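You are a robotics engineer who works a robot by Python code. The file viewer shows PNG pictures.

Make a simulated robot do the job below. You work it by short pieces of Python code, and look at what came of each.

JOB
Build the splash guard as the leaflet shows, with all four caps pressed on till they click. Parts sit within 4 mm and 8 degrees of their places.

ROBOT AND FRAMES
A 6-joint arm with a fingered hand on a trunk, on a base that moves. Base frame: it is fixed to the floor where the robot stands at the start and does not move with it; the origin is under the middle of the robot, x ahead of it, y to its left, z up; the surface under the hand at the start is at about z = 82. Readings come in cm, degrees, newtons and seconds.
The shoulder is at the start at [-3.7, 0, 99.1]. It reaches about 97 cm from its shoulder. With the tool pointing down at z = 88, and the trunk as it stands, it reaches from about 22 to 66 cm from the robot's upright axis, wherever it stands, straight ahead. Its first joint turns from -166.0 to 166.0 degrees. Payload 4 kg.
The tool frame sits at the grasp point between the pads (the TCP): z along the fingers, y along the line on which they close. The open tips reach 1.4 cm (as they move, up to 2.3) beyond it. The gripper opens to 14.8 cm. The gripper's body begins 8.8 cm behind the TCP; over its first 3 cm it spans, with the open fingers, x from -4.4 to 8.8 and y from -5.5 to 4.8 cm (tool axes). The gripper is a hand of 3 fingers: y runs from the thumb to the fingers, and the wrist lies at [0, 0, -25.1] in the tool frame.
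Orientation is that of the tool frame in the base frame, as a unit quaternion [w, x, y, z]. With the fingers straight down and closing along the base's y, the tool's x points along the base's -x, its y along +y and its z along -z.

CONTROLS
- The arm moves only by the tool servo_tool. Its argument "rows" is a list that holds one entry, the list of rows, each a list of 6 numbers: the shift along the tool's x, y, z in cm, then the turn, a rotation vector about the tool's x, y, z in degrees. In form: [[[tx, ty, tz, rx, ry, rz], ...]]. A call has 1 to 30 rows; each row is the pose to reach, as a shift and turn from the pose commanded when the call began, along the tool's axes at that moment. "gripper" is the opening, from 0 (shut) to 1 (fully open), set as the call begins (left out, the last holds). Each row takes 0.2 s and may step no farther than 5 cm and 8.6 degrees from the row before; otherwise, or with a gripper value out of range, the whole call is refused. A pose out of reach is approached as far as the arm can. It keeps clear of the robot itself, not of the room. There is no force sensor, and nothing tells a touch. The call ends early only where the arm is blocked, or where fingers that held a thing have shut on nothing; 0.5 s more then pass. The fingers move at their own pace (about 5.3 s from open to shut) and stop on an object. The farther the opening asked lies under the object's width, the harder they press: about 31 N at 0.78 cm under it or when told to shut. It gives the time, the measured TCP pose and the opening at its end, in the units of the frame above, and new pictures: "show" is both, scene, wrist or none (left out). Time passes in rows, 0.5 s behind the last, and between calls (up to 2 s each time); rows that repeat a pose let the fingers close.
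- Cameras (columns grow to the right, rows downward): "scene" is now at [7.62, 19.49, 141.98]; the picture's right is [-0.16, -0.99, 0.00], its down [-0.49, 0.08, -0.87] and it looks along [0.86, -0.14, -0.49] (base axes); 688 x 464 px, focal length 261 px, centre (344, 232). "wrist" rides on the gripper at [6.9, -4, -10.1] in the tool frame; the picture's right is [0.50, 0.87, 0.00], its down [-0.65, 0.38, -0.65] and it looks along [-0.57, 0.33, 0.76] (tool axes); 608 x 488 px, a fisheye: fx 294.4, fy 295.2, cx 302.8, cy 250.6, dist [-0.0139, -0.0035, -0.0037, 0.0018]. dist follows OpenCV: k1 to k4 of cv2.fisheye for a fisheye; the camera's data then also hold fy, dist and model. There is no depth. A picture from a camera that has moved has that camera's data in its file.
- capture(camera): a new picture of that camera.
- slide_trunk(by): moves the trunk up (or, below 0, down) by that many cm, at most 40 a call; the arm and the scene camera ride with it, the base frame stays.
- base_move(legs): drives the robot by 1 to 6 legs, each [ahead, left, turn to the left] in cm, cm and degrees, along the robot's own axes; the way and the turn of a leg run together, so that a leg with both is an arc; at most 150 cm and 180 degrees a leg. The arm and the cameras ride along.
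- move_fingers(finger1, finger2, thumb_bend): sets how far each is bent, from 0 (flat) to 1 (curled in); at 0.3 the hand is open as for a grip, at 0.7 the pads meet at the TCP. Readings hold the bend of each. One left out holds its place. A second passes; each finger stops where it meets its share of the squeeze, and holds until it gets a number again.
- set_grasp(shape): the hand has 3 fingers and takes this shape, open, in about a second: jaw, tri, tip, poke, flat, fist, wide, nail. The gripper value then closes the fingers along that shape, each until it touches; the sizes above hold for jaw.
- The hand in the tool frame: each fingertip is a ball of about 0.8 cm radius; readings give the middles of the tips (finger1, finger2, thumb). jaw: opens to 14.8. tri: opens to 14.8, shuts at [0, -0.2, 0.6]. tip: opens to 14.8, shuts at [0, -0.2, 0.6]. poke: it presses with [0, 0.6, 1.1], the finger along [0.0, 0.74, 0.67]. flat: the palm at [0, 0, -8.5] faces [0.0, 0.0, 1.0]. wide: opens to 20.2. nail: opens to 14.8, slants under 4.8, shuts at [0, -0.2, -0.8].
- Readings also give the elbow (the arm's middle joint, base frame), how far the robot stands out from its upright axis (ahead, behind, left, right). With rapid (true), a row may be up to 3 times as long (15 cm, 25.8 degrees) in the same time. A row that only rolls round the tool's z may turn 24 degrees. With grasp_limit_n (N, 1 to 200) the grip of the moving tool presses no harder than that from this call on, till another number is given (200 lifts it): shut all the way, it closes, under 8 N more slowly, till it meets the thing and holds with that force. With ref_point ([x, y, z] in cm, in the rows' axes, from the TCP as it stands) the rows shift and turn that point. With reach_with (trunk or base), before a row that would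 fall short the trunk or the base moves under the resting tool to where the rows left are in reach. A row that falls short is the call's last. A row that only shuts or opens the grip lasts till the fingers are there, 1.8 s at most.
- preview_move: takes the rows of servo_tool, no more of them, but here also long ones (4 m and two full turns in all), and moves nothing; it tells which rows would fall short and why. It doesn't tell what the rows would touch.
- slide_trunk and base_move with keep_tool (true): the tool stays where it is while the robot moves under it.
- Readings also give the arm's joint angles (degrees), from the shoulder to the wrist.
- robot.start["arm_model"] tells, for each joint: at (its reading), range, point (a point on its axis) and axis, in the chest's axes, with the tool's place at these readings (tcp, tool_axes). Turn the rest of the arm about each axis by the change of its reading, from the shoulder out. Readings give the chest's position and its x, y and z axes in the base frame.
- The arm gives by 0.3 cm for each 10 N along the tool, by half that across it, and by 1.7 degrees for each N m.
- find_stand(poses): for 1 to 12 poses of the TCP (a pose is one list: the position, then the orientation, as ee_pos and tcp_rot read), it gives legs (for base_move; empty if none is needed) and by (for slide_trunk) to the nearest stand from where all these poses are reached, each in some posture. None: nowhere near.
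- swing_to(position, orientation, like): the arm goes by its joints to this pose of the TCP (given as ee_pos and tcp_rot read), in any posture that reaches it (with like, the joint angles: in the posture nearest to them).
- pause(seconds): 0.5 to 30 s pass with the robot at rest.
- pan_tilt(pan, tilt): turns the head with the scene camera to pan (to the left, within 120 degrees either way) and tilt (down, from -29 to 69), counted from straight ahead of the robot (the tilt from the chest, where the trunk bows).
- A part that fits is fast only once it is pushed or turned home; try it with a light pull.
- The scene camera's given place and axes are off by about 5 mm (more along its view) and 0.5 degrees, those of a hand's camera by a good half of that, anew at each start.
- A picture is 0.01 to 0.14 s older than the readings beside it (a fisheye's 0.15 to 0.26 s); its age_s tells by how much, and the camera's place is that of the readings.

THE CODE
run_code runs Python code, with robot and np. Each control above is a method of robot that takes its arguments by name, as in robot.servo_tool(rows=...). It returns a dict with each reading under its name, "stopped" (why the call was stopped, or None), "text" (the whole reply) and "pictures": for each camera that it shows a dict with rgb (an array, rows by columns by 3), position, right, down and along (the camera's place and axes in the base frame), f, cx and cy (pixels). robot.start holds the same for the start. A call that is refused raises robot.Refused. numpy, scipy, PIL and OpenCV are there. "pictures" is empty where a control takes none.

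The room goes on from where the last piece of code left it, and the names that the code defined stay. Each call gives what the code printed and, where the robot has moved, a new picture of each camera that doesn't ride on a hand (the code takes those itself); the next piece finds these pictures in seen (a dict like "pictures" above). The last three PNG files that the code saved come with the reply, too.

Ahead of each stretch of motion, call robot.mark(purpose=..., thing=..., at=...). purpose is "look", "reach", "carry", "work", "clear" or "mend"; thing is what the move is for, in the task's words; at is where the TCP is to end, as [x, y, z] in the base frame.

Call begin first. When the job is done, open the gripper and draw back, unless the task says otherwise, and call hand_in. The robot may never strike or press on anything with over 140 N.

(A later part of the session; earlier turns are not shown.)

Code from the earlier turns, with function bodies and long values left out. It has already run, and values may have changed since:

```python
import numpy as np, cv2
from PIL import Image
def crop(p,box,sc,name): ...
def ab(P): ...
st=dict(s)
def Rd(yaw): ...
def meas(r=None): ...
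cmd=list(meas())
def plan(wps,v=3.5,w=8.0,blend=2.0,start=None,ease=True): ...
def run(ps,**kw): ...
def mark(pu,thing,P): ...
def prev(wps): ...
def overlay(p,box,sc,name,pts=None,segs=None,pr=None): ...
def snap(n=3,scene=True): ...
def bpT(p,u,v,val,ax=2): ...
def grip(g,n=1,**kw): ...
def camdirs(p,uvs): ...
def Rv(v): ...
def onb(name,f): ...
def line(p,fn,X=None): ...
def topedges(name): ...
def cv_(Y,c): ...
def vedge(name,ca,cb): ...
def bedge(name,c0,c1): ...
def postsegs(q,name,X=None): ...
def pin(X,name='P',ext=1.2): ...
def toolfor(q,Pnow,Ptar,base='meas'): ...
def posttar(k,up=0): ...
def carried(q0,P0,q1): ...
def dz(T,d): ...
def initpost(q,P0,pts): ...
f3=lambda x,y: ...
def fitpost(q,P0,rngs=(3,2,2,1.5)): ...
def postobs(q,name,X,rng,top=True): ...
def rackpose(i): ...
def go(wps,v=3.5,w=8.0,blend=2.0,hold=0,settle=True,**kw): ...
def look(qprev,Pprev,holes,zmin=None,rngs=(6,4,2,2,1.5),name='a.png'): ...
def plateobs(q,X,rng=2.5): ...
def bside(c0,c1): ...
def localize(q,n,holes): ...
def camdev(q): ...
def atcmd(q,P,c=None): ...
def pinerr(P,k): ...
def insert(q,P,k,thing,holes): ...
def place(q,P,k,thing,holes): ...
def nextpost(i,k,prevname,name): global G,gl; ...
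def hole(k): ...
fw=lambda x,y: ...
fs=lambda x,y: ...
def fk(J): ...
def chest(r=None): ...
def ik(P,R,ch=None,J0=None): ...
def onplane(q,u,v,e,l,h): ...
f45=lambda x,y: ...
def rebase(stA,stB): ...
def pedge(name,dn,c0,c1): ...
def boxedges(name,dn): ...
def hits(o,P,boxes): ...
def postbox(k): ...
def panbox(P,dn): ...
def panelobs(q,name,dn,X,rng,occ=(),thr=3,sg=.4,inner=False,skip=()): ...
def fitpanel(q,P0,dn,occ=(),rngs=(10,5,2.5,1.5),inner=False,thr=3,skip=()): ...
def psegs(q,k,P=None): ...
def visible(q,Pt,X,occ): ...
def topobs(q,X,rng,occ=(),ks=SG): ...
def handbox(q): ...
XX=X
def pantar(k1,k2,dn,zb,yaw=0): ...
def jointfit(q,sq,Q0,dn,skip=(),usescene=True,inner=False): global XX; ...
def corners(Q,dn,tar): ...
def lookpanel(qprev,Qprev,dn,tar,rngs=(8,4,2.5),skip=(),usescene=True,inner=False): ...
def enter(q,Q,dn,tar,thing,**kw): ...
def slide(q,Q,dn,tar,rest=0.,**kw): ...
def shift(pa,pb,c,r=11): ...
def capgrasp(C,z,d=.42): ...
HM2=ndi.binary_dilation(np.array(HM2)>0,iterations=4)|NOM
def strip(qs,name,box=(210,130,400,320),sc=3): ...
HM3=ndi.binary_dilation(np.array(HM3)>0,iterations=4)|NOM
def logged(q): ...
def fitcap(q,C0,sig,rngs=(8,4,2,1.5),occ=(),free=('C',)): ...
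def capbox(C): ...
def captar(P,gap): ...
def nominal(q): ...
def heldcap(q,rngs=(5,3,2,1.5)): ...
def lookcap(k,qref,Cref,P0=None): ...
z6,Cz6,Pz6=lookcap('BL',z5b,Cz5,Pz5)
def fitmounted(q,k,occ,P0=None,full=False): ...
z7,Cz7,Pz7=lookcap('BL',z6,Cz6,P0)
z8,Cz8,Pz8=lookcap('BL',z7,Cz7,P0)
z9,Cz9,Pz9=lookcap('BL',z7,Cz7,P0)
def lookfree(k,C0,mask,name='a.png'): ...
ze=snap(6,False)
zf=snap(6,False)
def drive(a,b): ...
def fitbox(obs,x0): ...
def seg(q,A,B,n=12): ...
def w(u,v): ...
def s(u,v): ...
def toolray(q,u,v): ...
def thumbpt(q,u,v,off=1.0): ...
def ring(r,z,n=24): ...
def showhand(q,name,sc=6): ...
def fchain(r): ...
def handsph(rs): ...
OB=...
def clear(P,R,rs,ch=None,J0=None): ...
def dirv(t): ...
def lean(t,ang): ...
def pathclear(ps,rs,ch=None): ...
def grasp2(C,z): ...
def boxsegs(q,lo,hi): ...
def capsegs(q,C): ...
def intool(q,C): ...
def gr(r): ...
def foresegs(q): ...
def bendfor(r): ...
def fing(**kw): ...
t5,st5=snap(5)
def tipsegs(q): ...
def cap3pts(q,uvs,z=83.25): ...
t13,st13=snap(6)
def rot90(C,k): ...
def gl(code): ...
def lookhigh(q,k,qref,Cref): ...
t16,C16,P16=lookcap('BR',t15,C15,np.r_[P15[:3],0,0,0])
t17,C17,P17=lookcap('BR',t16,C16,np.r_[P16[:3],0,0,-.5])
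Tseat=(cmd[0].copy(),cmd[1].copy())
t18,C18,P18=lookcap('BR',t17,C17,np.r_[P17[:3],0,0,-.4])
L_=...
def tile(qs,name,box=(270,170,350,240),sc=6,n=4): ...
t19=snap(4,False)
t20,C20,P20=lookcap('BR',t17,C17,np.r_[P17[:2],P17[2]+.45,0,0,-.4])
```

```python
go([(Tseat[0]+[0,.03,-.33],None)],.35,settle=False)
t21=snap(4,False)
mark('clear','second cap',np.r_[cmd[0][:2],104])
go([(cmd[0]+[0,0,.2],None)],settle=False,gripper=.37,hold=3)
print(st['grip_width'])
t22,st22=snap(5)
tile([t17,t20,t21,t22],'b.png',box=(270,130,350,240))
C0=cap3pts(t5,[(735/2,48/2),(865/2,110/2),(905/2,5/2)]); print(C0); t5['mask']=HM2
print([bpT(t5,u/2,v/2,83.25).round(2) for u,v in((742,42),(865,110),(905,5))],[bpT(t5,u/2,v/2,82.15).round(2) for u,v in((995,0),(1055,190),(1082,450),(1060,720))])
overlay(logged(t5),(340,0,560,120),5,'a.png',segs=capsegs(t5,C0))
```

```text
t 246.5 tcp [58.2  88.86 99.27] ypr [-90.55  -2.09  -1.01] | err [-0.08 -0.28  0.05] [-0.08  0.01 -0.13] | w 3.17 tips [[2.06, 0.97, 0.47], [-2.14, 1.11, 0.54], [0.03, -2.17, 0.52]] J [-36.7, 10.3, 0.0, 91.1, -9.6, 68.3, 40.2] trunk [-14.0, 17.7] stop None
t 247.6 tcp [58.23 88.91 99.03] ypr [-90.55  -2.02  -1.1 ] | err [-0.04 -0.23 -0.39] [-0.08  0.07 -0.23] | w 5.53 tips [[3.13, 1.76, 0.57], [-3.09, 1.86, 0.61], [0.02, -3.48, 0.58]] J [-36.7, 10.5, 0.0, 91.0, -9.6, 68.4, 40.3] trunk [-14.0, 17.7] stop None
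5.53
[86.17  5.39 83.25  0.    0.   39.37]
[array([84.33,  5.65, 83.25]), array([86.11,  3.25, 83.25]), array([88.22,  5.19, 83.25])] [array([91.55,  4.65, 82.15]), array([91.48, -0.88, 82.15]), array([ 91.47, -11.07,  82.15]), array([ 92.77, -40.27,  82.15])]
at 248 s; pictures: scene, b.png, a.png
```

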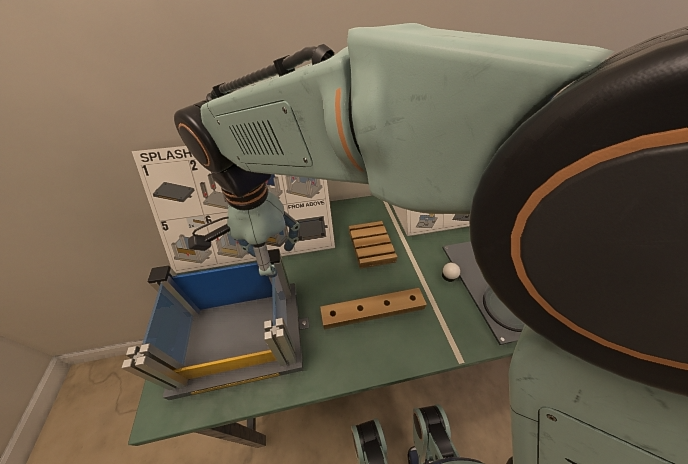

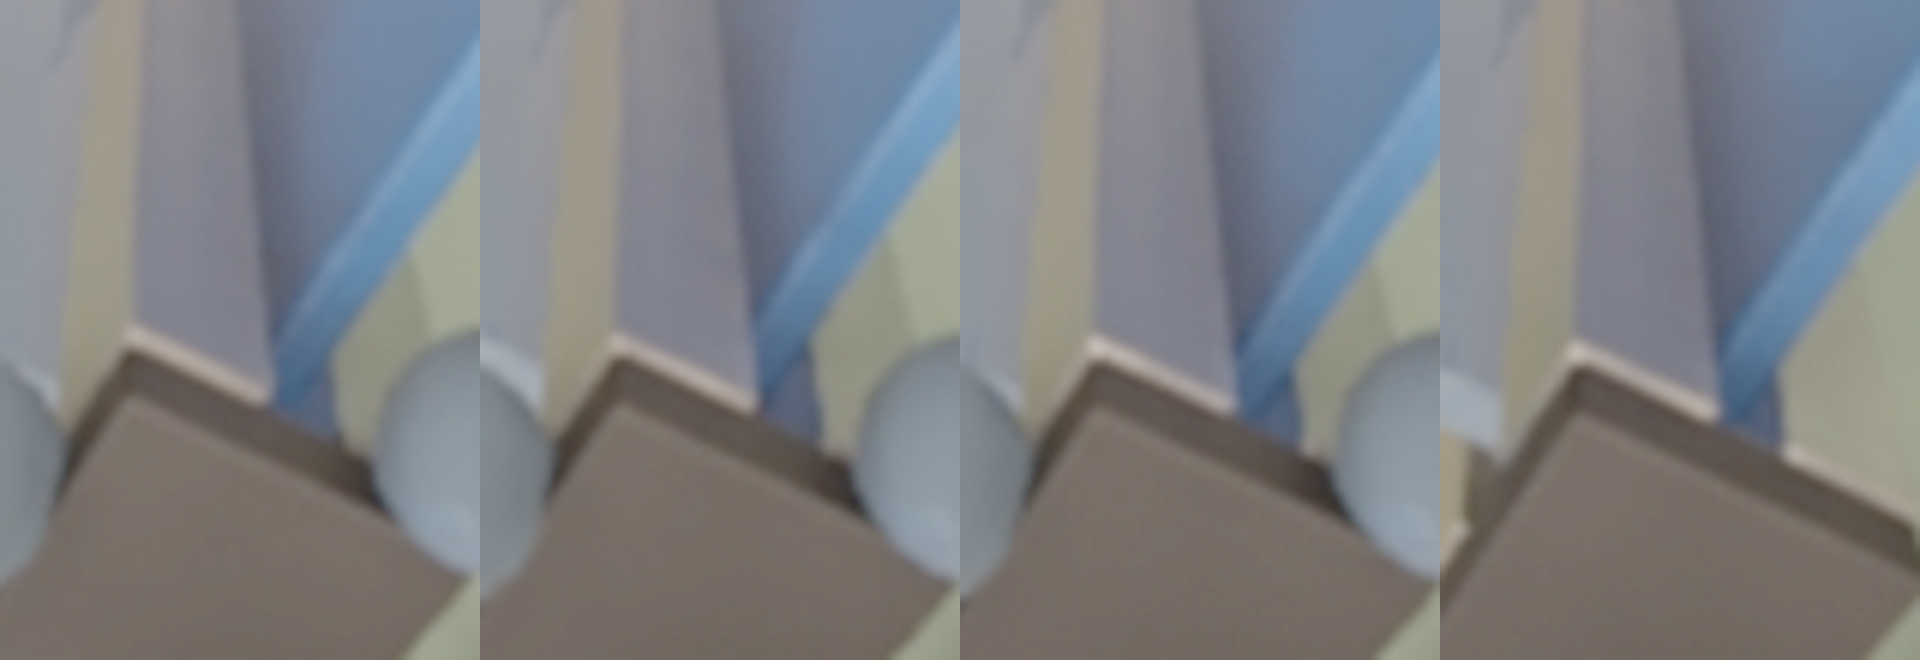

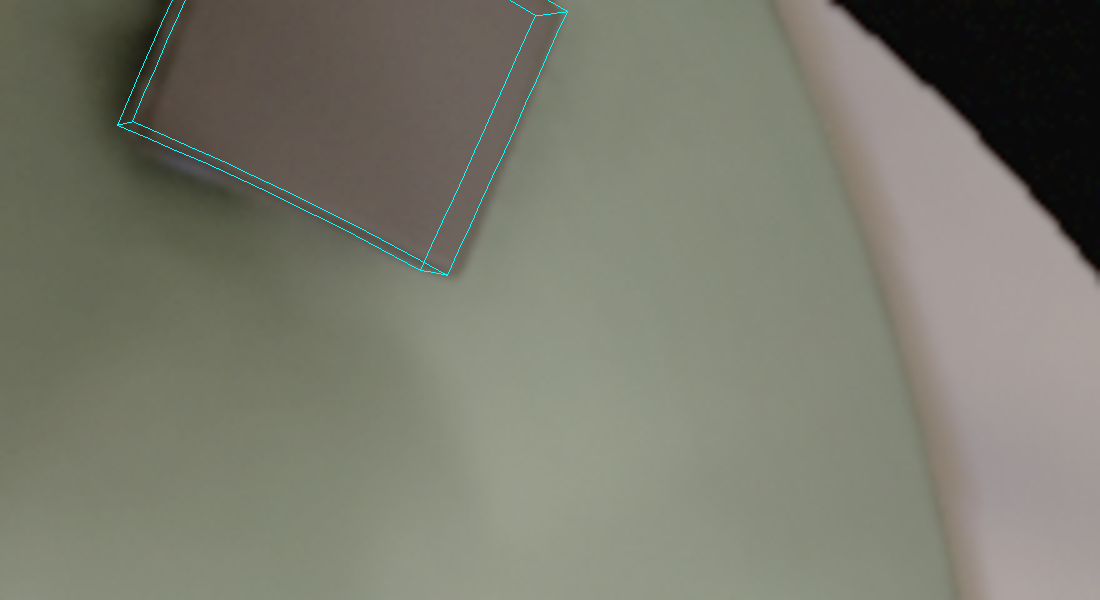

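```python
C3=np.array([86.25,5.3,83.25,0,0,40.])
ch=chest(); rb=ab([*st['robot x, y, heading'][:2],0])
def chat(a,b): return (ch[0]+[a-rb[0],b-rb[1],0],ch[1])
def grasp3(C,z,off=.9,dy=0,tl=4,td=205): return (np.r_[C[:2],z]-off*dirv(C[5]+dy), lean(td,tl)@Rd(C[5]+dy-30))
for off,r_ in((.3,3.0),(.8,3.5),(1.3,4.0),(1.8,4.5)):
    for dy in(0,6):
        print(off,r_,dy,clear(*grasp3(C3,83.6,off,dy),r_,chat(22.5,8),[5,45,0,55,0,70,-100]))
for sa,sb in((20,8),(21,14),(22.5,20),(22.5,26)):
    G=grasp3(C3,83.6); print(sa,sb,clear(*G,3.5,chat(sa,sb),[5,45,0,55,0,70,-100]),ik(np.array([80,2.5,97]),G[1],chat(sa,sb),[5,45,0,55,0,70,-100]),ik(np.array([77,2,108]),G[1],chat(sa,sb),[5,45,0,55,0,70,-100]))
```

```text
0.3 3.0 0 {'J': ([4.0, 42.0, 0.0, 59.0, 3.0, 64.0, -104.0], 0.0), 'tall': (5.78, 'fore'), 'mid': (7.26, 'fore'), 'short': (24.23, 'cam'), 'trough': (15.45, 'cam'), 'wall': (-0.12, 'f2k'), 'leaf': (1.36, 'f2k')}
0.3 3.0 6 {'J': ([4.0, 42.0, 0.0, 59.0, 3.0, 64.0, -110.0], 0.0), 'tall': (5.78, 'fore'), 'mid': (7.26, 'fore'), 'short': (24.15, 'cam'), 'trough': (16.06, 'cam'), 'wall': (0.27, 'f2k'), 'leaf': (0.93, 'f2k')}
0.8 3.5 0 {'J': ([4.0, 41.0, 0.0, 60.0, 3.0, 63.0, -105.0], 0.0), 'tall': (6.07, 'fore'), 'mid': (7.69, 'fore'), 'short': (23.74, 'cam'), 'trough': (15.08, 'cam'), 'wall': (0.12, 'f2k'), 'leaf': (1.55, 'f2k')}
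0.8 3.5 6 {'J': ([4.0, 42.0, 0.0, 60.0, 3.0, 64.0, -111.0], 0.0), 'tall': (5.57, 'fore'), 'mid': (6.84, 'fore'), 'short': (23.65, 'cam'), 'trough': (15.73, 'cam'), 'wall': (0.48, 'f2k'), 'leaf': (1.15, 'f2k')}
1.3 4.0 0 {'J': ([4.0, 41.0, 0.0, 62.0, 3.0, 63.0, -105.0], 0.0), 'tall': (5.62, 'fore'), 'mid': (6.85, 'fore'), 'short': (23.24, 'cam'), 'trough': (14.71, 'cam'), 'wall': (0.36, 'f2k'), 'leaf': (1.76, 'f2k')}
1.3 4.0 6 {'J': ([4.0, 41.0, 0.0, 61.0, 3.0, 63.0, -111.0], 0.0), 'tall': (5.84, 'fore'), 'mid': (7.27, 'fore'), 'short': (23.15, 'cam'), 'trough': (15.39, 'cam'), 'wall': (0.71, 'f2k'), 'leaf': (1.38, 'f2k')}
1.8 4.5 0 {'J': ([5.0, 40.0, 0.0, 63.0, 3.0, 62.0, -106.0], 0.0), 'tall': (5.24, 'fore'), 'mid': (7.14, 'f1k'), 'short': (22.75, 'cam'), 'trough': (14.34, 'cam'), 'wall': (0.63, 'f2k'), 'leaf': (1.98, 'f2k')}
1.8 4.5 6 {'J': ([5.0, 40.0, 0.0, 62.0, 3.0, 62.0, -112.0], 0.0), 'tall': (5.48, 'fore'), 'mid': (7.26, 'f1k'), 'short': (22.65, 'cam'), 'trough': (15.06, 'cam'), 'wall': (0.95, 'f2k'), 'leaf': (1.62, 'f2k')}
20 8 {'J': ([4.0, 47.0, 0.0, 50.0, 3.0, 69.0, -104.0], 0.0), 'tall': (4.85, 'fore'), 'mid': (5.84, 'fore'), 'short': (23.64, 'cam'), 'trough': (15.0, 'cam'), 'wall': (0.19, 'f2k'), 'leaf': (1.62, 'f2k')} (array([   7.,   30.,    0.,   58.,    3.,   76., -107.]), 0.0) (array([   8.,   25.,    0.,   50.,    4.,   90., -107.]), 0.0)
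21 14 {'J': ([9.0, 46.0, 0.0, 51.0, 4.0, 68.0, -110.0], 0.0), 'tall': (6.56, 'fore'), 'mid': (6.47, 'fore'), 'short': (23.64, 'cam'), 'trough': (15.0, 'cam'), 'wall': (0.19, 'f2k'), 'leaf': (1.62, 'f2k')} (array([  13.,   30.,    0.,   59.,    5.,   76., -113.]), 0.0) (array([  14.,   25.,    0.,   50.,    5.,   91., -114.]), 0.0)
22.5 20 {'J': ([15.0, 45.0, 0.0, 53.0, 6.0, 68.0, -116.0], 0.0), 'tall': (7.14, 'cam'), 'mid': (6.9, 'fore'), 'short': (23.64, 'cam'), 'trough': (15.0, 'cam'), 'wall': (0.19, 'f2k'), 'leaf': (1.62, 'f2k')} (array([  19.,   31.,    0.,   59.,    7.,   77., -120.]), 0.0) (array([  21.,   26.,    0.,   49.,    7.,   91., -120.]), 0.0)
22.5 26 {'J': ([20.0, 50.0, 0.0, 45.0, 7.0, 72.0, -121.0], 0.0), 'tall': (7.14, 'cam'), 'mid': (5.41, 'fore'), 'short': (23.64, 'cam'), 'trough': (15.0, 'cam'), 'wall': (0.19, 'f2k'), 'leaf': (1.62, 'f2k')} (array([  24.,   36.,    0.,   50.,    8.,   81., -125.]), 0.0) (array([  27.,   33.,    0.,   38.,    8.,   96., -125.]), 0.0)
at 248 s; pictures: none, as the robot has not moved
```

```python
go([(cmd[0]+[0,0,2.2],None),(np.r_[cmd[0][:2]+[.5,-2],107],Rd(-78))],2.5,8,1,settle=False)
t23,st23=snap(4)
mark('reach','third cap',[85,2,84.5])
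drive(22,14)
t24,st24=snap(5)
crop(t23,(100,0,500,300),3,'b.png')
overlay(t24,(0,0,608,488),2,'a.png',segs=boxsegs(t24,*OB['tall'])+boxsegs(t24,*OB['mid'])+capsegs(t24,C3))
```

```text
t 249.0 tcp [ 58.72  87.18 106.85] ypr [-78.08   0.1    0.05] | err [-0.06  0.05 -0.15] [-0.08  0.1   0.05] | w 5.49 tips [[3.11, 1.74, 0.63], [-3.09, 1.86, 0.61], [0.02, -3.48, 0.58]] J [-34.3, 8.3, 0.0, 80.8, -6.4, 81.3, 22.9] trunk [-14.0, 17.7] stop None
None [21.88 14.21  0.  ] -22.4
cmd [ 61.71  38.42 107.  ] [-78.76   0.    -0.  ] meas [ 61.59  38.25 106.79] [-78.81   0.1    0.05]
at 254 s; pictures: scene, b.png, a.png
```

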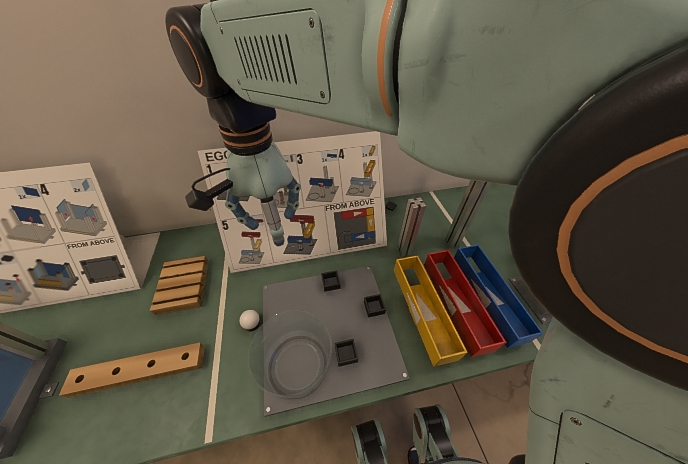

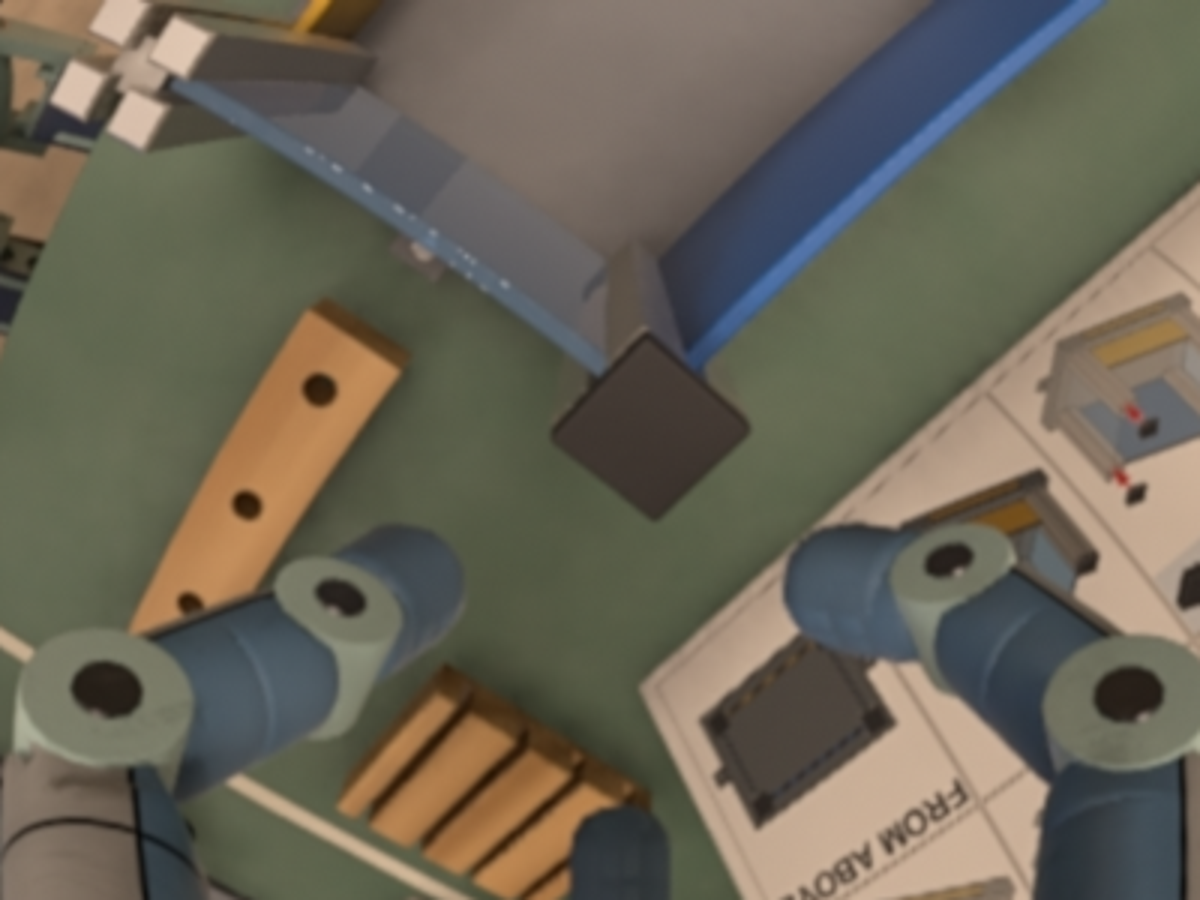

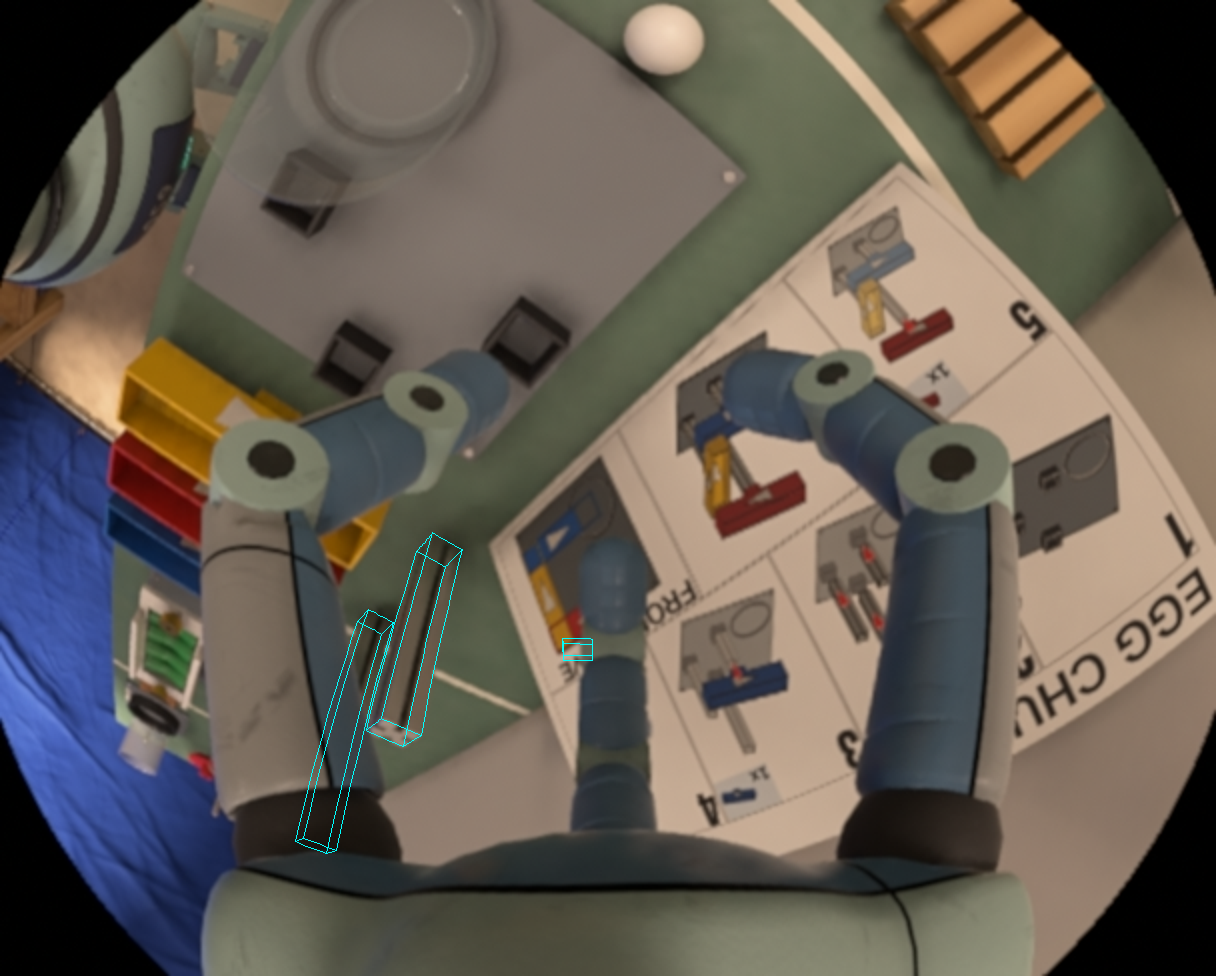

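```python
R3=lean(200,2)@Rd(30); H3=np.r_[C3[:2],86.5]-3.4*dirv(60)
wps=[((73,16,108.5),Rd(-25)),((80,2.5,106),Rd(15)),((82.5,2,97),R3),(H3,R3)]
pathclear(plan(wps,3.5,8,3),3.5); prev(wps); print(H3,clear(H3-[0,0,2.1],R3,3.5,chest()))
```

```text
19 rows {'tall': (5.4, 'cam', 14), 'mid': (6.09, 'f1k', 14), 'short': (22.21, 'cam', 18), 'trough': (15.23, 'f1', 17), 'wall': (2.07, 'wrist', 18), 'leaf': (2.59, 'f2k', 18)} J [10.0, 43.0, 0.0, 52.0, 3.0, 72.0, -132.0] ikerr 0.0
every row is in reach
fingertips at the last pose, as now bent (base frame): [[75.7, -28.2, 85.5], [81.8, -27.3, 85.7], [79.5, -33.0, 85.6]]
[84.55  2.36 86.5 ] {'J': ([10.0, 44.0, 0.0, 53.0, 3.0, 69.0, -132.0], 0.0), 'tall': (6.0, 'fore'), 'mid': (7.68, 'fore'), 'short': (21.95, 'cam'), 'trough': (15.26, 'f1'), 'wall': (2.07, 'wrist'), 'leaf': (2.59, 'f2k')}
at 254 s; pictures: scene
```

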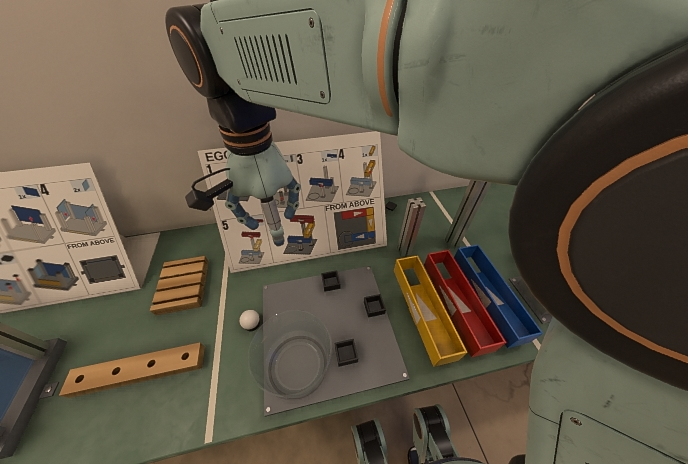

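```python
go(wps,3.5,8,3,hold=1)
t25,st25=snap(6); t25['mask']=HM2
overlay(t25,(0,0,608,488),2,'a.png',segs=capsegs(t25,C3))
C3b=fitcap(t25,C3,[.3,.3,.06,.3,.3,4],(3,2,1.5))['C']; Ca=atcmd(t25,C3b); print(Ca); intool(t25,C3b)
overlay(logged(t25),(240,195,370,325),7,'b.png',pts=t25['_cp'],segs=capsegs(t25,C3b)+tipsegs(t25))
```

```text
t 258.2 tcp [84.31  2.05 86.1 ] ypr [29.94 -1.65  0.55] | err [-0.24 -0.3  -0.4 ] [-0.07  0.23 -0.14] | w 5.53 tips [[3.11, 1.74, 0.63], [-3.09, 1.86, 0.61], [0.02, -3.48, 0.58]] J [10.5, 43.4, 0.0, 52.3, 3.1, 71.6, -131.6] trunk [-14.0, 17.7] stop None
rms [None, 0.71, 0.51]
  C [86.09  5.36 83.32  0.07 -0.   41.8 ] +- [0.02 0.04 0.06 0.29 0.28 0.52]
[86.34  5.45 83.7   0.03 -0.25 41.86]
cap in tool [-3.    1.8   2.89] tips in cap frame [[-6.05, 1.22, 2.08], [0.04, 0.07, 2.28], [-4.1, -4.52, 2.25]]
at 258 s; pictures: scene, a.png, b.png
```

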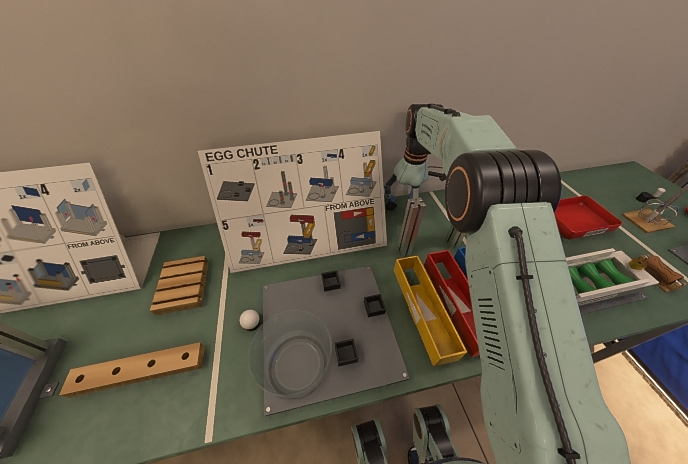

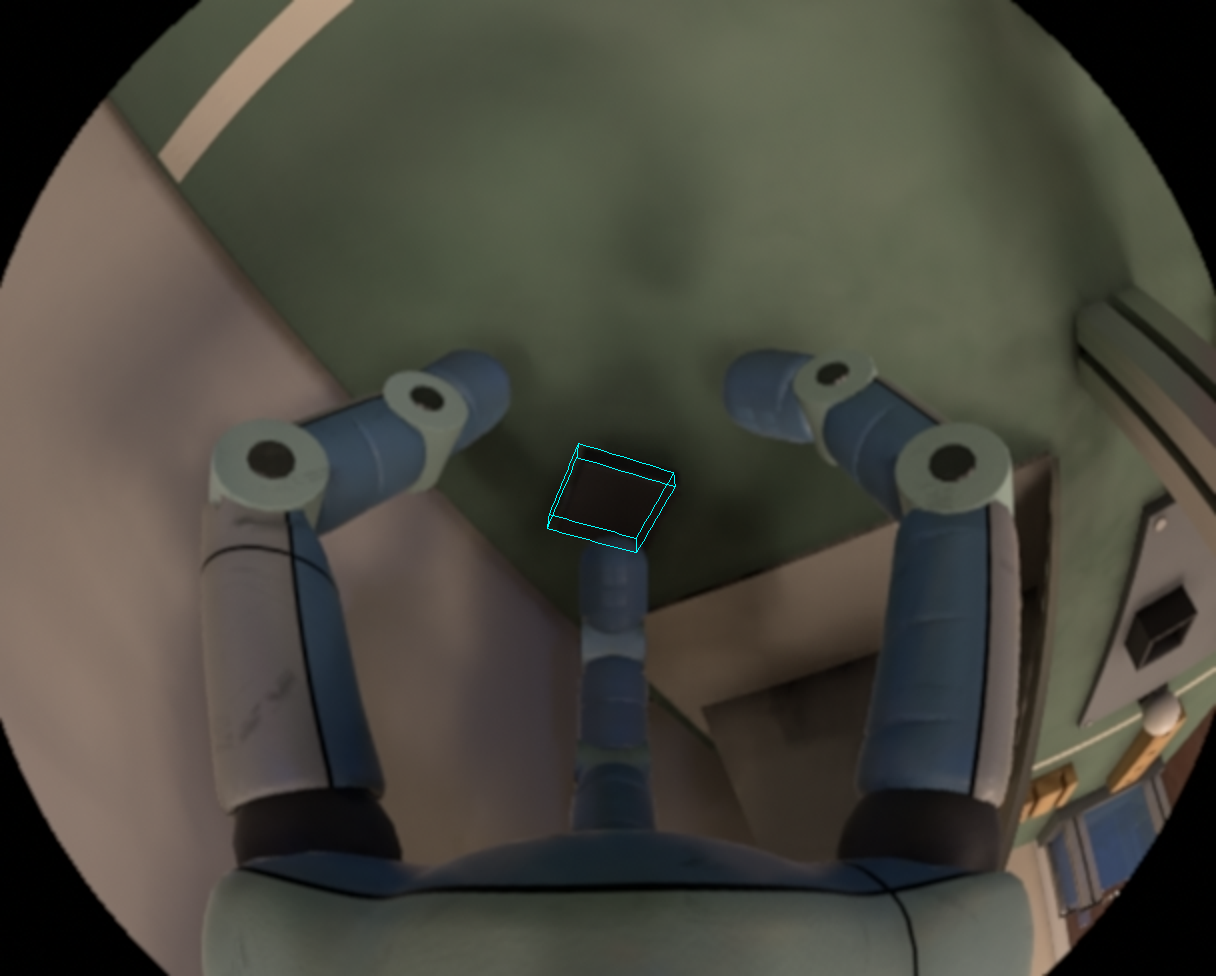

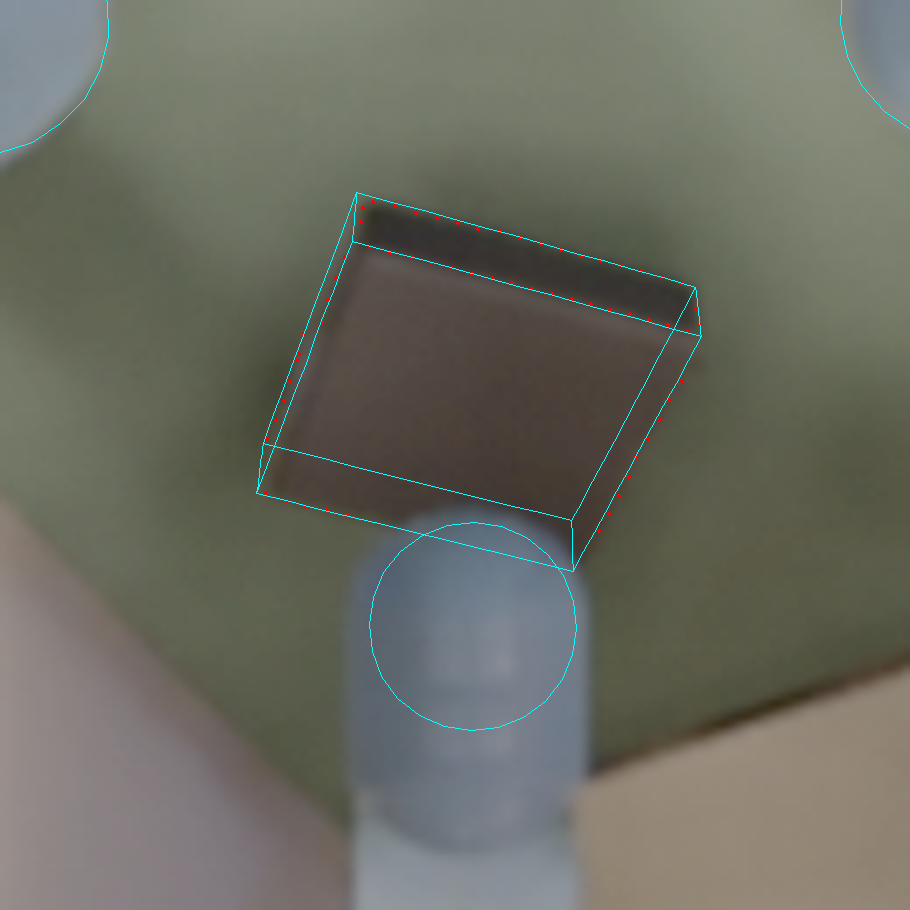

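```python
P1=cmd[0]+.3*dirv(50)+[0,0,-1.72]; P2=P1+3.6*dirv(230); Cx=Ca.copy(); Cx[:3]+=3.6*dirv(230)
def graspT(C,z,th,d=.15): return (np.r_[C[:2],z]-d*dirv(th),Rd(th+90))
H=graspT(Cx,P1[2]+1.3,Cx[5]-90)
wps=[(P2+[0,0,1.0],R3),H]
for T in ((P1,R3),(P2,R3),H,(H[0]-[0,0,2.1],H[1])): print(clear(*T,3.5,chest()))
mark('work','third cap',P2)
ps=plan([(P1,R3)],.7); ps+=plan([(P2,R3)],.8,start=ps[-1]); ps+=plan(wps,1.1,5,.4,start=ps[-1]); ps+=[ps[-1]]; print(len(ps))
run(ps)
t26,st26=snap(6); t26['mask']=HM2
Cx=C3b.copy(); Cx[:3]+=3.6*dirv(230); Cx[2]=83.27
overlay(logged(t26),(240,160,370,290),7,'b.png',segs=capsegs(t26,Cx)+tipsegs(t26))
```

```text
{'J': ([10.0, 44.0, 0.0, 52.0, 3.0, 70.0, -131.0], 0.0), 'tall': (6.21, 'fore'), 'mid': (7.8, 'f1k'), 'short': (22.28, 'cam'), 'trough': (15.45, 'f1'), 'wall': (1.88, 'wrist'), 'leaf': (2.36, 'f2k')}
{'J': ([13.0, 41.0, 0.0, 60.0, 4.0, 67.0, -135.0], 0.0), 'tall': (3.71, 'fore'), 'mid': (7.33, 'f1k'), 'short': (18.76, 'cam'), 'trough': (13.14, 'f1'), 'wall': (4.19, 'wrist'), 'leaf': (5.12, 'f2k')}
{'J': ([10.0, 44.0, 0.0, 52.0, 2.0, 73.0, -142.0], 0.0), 'tall': (6.21, 'fore'), 'mid': (7.63, 'f1k'), 'short': (23.13, 'cam'), 'trough': (14.87, 'f1k'), 'wall': (1.87, 'wrist'), 'leaf': (1.69, 'f2k')}
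{'J': ([10.0, 45.0, 0.0, 53.0, 2.0, 71.0, -142.0], 0.0), 'tall': (5.41, 'fore'), 'mid': (6.78, 'fore'), 'short': (22.89, 'cam'), 'trough': (14.82, 'f1k'), 'wall': (1.87, 'wrist'), 'leaf': (1.69, 'f2k')}
16
t 261.8 tcp [83.73  2.58 85.83] ypr [41.6   0.12  0.19] | err [-0.19 -0.23 -0.25] [-0.26  0.12  0.19] | w 5.44 tips [[3.11, 1.74, 0.63], [-3.09, 1.86, 0.61], [0.02, -3.48, 0.58]] J [9.9, 43.5, 0.0, 52.5, 2.2, 72.8, -142.5] trunk [-14.0, 17.7] stop None
at 262 s; pictures: scene, b.png
```

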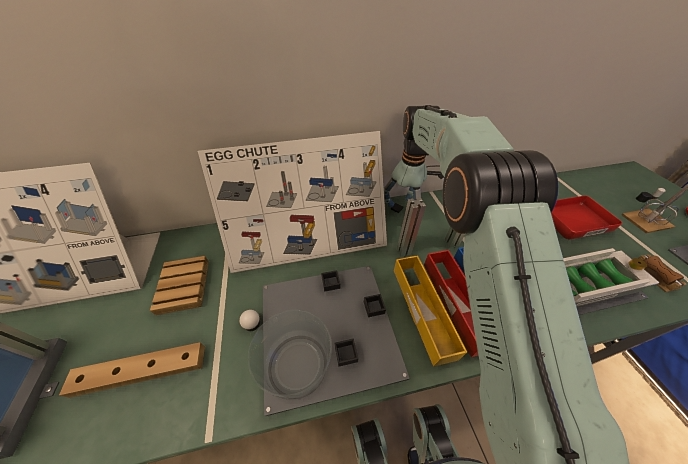

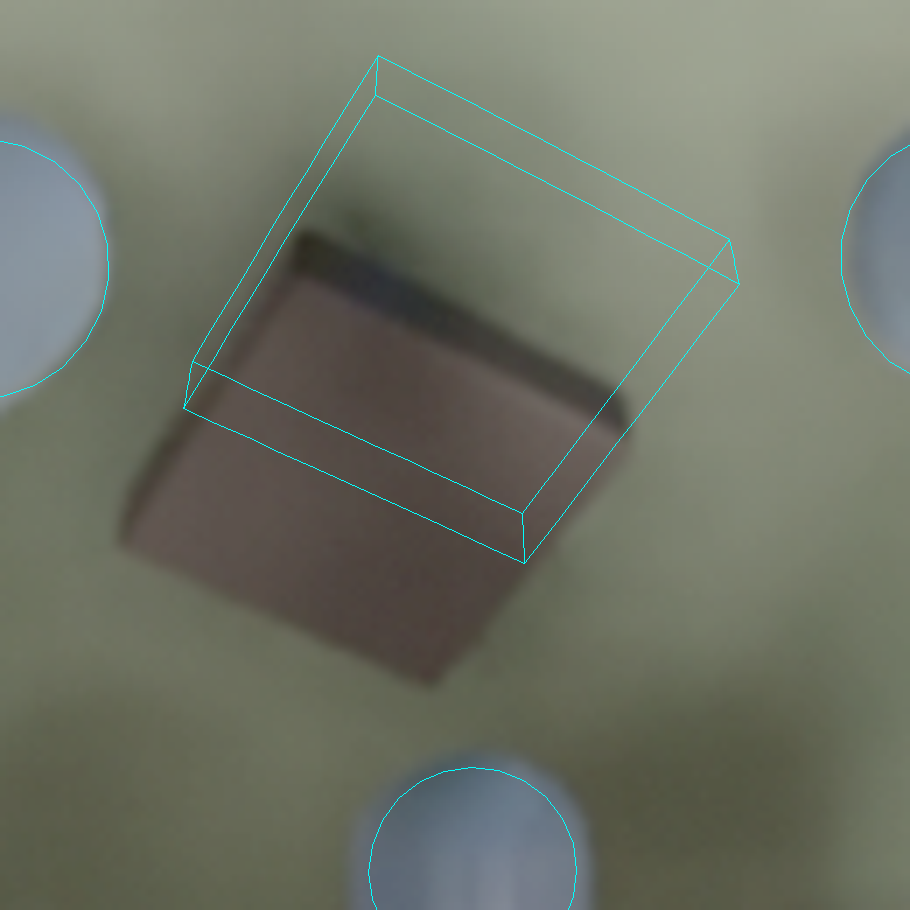

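```python
C0=cap3pts(t26,[(240+u/7,160+v/7) for u,v in((115,545),(300,268),(638,437))],83.27); print(C0)
C3c=fitcap(t26,C0,[.2,.2,.05,.3,.3,3],(2,1.5))['C']; Ca=atcmd(t26,C3c); print(Ca); intool(t26,C3c)
dev=C3c[:3]-Ca[:3]
for lat in(0,.35):
  for tl in(0,2.5):
    for d in(0,.3):
      G=graspT(Ca,Ca[2]+.3,Ca[5]-90,d); G=(G[0]+lat*dirv(Ca[5]+180),lean(210,tl)@G[1]); c=clear(G[0]+dev,G[1],3.5,chest()); print(lat,tl,d,c['wall'],c['leaf'])
```

```text
[84.82  3.65 83.27  0.    0.   41.04]
rms [None, 0.6, 0.65]
  C [84.85  3.75 83.19 -0.04 -0.07 40.51] +- [0.01 0.03 0.04 0.28 0.27 0.32]
[85.09  4.   83.51 -0.27 -0.05 40.76]
cap in tool [-1.66  0.11  2.57] tips in cap frame [[-4.81, 1.53, 1.94], [1.39, 1.77, 1.97], [-1.62, -3.63, 1.97]]
0 0 0 (0.95, 'wrist') (0.76, 'f2k')
0 0 0.3 (1.14, 'wrist') (0.53, 'f2k')
0 2.5 0 (1.46, 'thk') (0.86, 'f2k')
0 2.5 0.3 (1.65, 'thk') (0.63, 'f2k')
0.35 0 0 (1.21, 'wrist') (0.99, 'f2k')
0.35 0 0.3 (1.41, 'wrist') (0.76, 'f2k')
0.35 2.5 0 (1.72, 'thk') (1.09, 'f2k')
0.35 2.5 0.3 (1.92, 'thk') (0.86, 'f2k')
at 262 s; pictures: none, as the robot has not moved
```

```python
G=graspT(Ca,83.86,Ca[5]-90,0); G=(G[0]+.3*dirv(Ca[5]+180),lean(210,2)@G[1])
mark('reach','third cap',G[0])
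go([(G[0]+[0,0,1.75],G[1]),G],.8,2,.3,hold=1)
t27,st27=snap(6); t27['mask']=HM2
C3g=fitcap(t27,C3c,[.3,.3,.1,.3,.3,3],(4,2,1.5))['C']; intool(t27,C3g)
overlay(logged(t27),(200,140,410,330),5,'a.png',pts=t27['_cp'],segs=capsegs(t27,C3g)+tipsegs(t27))
```

```text
t 263.4 tcp [84.64  3.63 83.55] ypr [40.8  -1.72  0.92] | err [-0.22 -0.17 -0.31] [ 0.03  0.01 -0.08] | w 5.44 tips [[3.11, 1.74, 0.63], [-3.09, 1.86, 0.61], [0.02, -3.48, 0.58]] J [9.2, 44.7, 0.0, 53.7, 3.3, 68.7, -141.4] trunk [-14.0, 17.7] stop None
rms [None, 0.45, 0.22]
  C [84.93  3.77 83.2   0.1  -0.04 40.03] +- [0.01 0.02 0.03 0.3  0.25 0.29]
cap in tool [-0.22 -0.03  0.4 ] tips in cap frame [[-3.34, 1.74, -0.35], [2.85, 1.92, -0.14], [-0.2, -3.45, -0.16]]
at 263 s; pictures: scene, a.png
```

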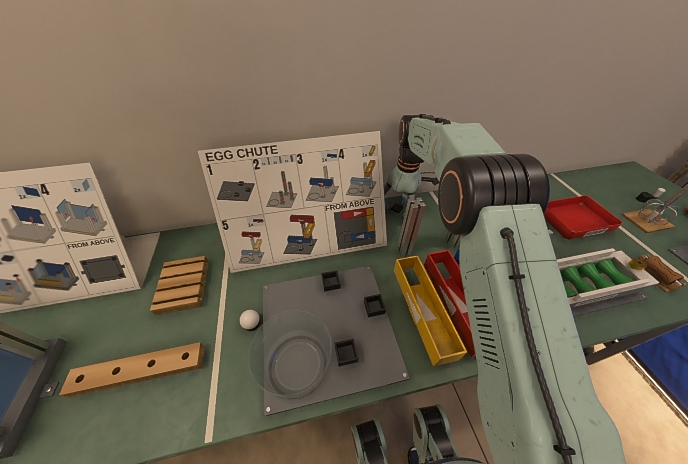

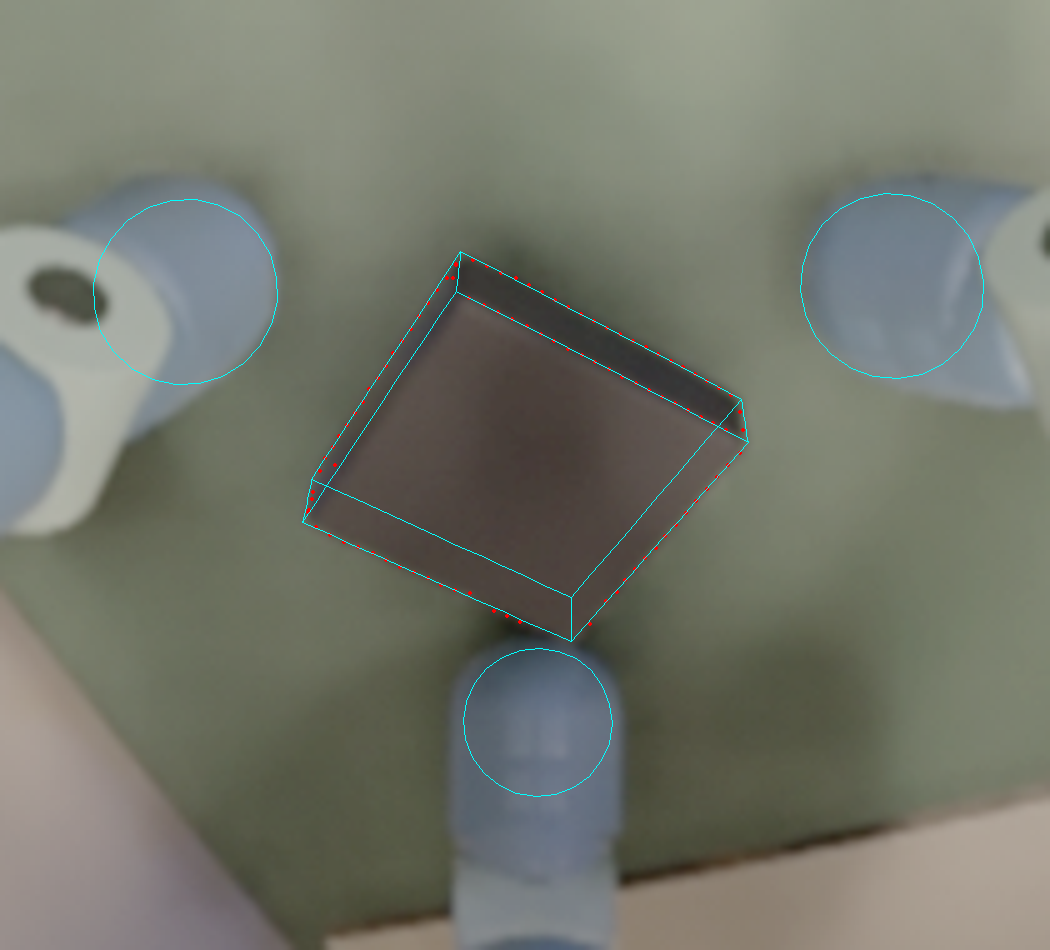

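```python
P1=cmd[0]+.2*dirv(40)+.04*dirv(310)
run([(P1,cmd[1])]*6,gripper=0,grasp_limit_n=10)
mark('carry','third cap',np.r_[XX['TFR'][:2],99.2])
if st['grip_width']>3.5: grip(0)
go([(P1+[0,0,1],None),(P1+[-.7,-.5,3],None)],.8,blend=.5,hold=1,settle=False)
t28,st28=snap(6); t28['mask']=HM3
C28=fitcap(t28,carried(t27,C3g-np.r_[.2*dirv(40),0,0,0],t28),[.3,.3,.07,1.5,1.5,4],(5,3,2,1.5))['C']; intool(t28,C28); print(carried(t27,C3g,t28))
overlay(logged(t28),(235,155,385,305),6,'a.png',pts=t28['_cp'],segs=capsegs(t28,C28)+tipsegs(t28))
```

```text
t 265.1 tcp [84.77  3.71 83.54] ypr [40.8  -1.72  0.92] | err [-0.27 -0.19 -0.32] [ 0.03  0.01 -0.08] | w 3.07 tips [[2.1, 1.29, 0.36], [-1.66, 0.81, 0.38], [0.04, -1.85, 0.51]] J [9.1, 45.1, 0.0, 53.1, 3.3, 69.0, -141.3] trunk [-14.0, 17.7] stop None
t 266.6 tcp [84.13  2.98 86.59] ypr [40.8  -1.72  0.92] | err [-0.22 -0.41 -0.27] [ 0.03  0.01 -0.08] | w 3.07 tips [[2.25, 1.03, 0.5], [-1.6, 0.91, 0.4], [0.02, -1.99, 0.37]] J [9.8, 42.3, 0.0, 53.7, 3.4, 71.3, -141.9] trunk [-14.0, 17.7] stop None
rms [None, 0.83, 1.09]
  C [84.    3.25 86.35 -1.54 -2.02 43.46] +- [0.02 0.03 0.05 0.87 0.56 0.45]
cap in tool [0.11 0.23 0.25] tips in cap frame [[-2.1, 0.91, -0.25], [1.74, 0.6, -0.11], [-0.01, -2.21, -0.19]]
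[84.42  3.27 86.21  0.2  -0.14 40.16]
at 267 s; pictures: scene, a.png
```

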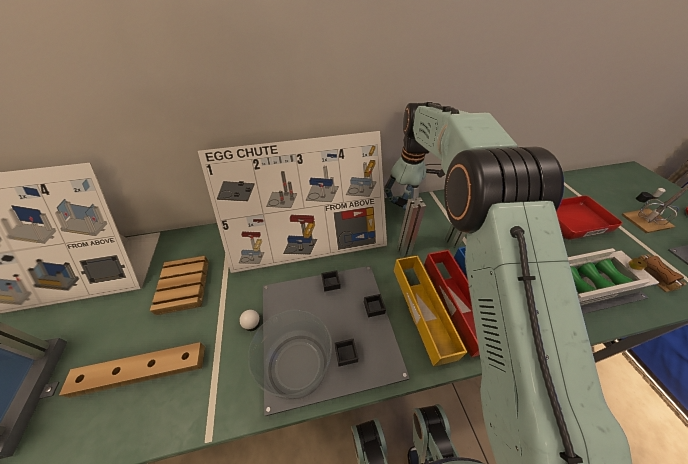

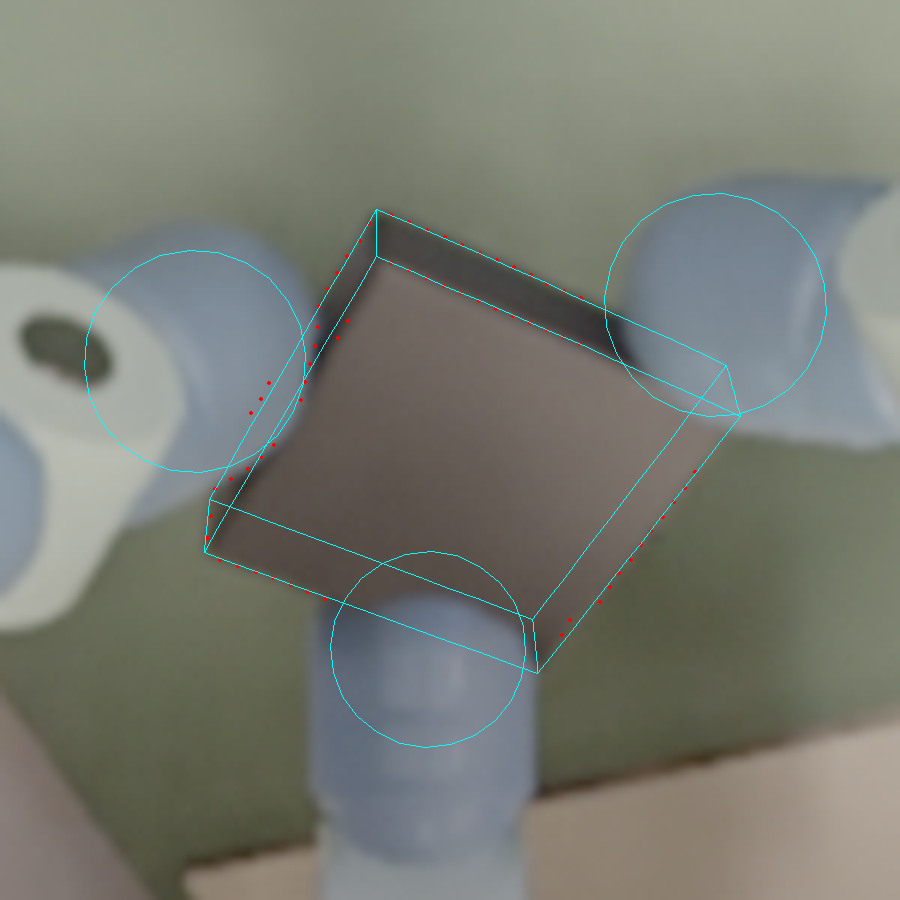

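```python
print(HM3.dtype,HM3.shape,HM3[200,260],HM3[220,305],HM3[50,300])
def tipmask(q,grow=4):
    m=HM3.astype(np.uint8).copy()
    for sg in tipsegs(q):
        t=np.zeros_like(m); cv2.fillPoly(t,[np.round(sg).astype(np.int32)],1); t=cv2.dilate(t,cv2.getStructuringElement(cv2.MORPH_ELLIPSE,(2*grow+1,2*grow+1))); m[t>0]=HM3[200,260]
    return m.astype(HM3.dtype)
t28b=snap(10,False); t28b['mask']=tipmask(t28b,3)
C28=fitcap(t28b,np.r_[C28[:3],0,0,C28[5]],[.3,.3,.1,3,3,4],(2,1.5,1.5))['C']; intool(t28b,C28)
Image.fromarray(np.hstack([np.array(overlay(logged(q),(235,165,385,290),6,'a.png',pts=q['_cp'])) for q in (t13,t28b)])).save('a.png')
```

```text
bool (488, 608) True False False
rms [None, 0.72, 0.42]
  C [83.99  3.22 86.39 -2.28 -1.94 43.06] +- [0.02 0.03 0.05 0.98 0.57 0.47]
cap in tool [0.14 0.21 0.2 ] tips in cap frame [[-2.07, 0.91, -0.3], [1.77, 0.63, -0.14], [0.03, -2.2, -0.26]]
at 267 s; pictures: a.png
```

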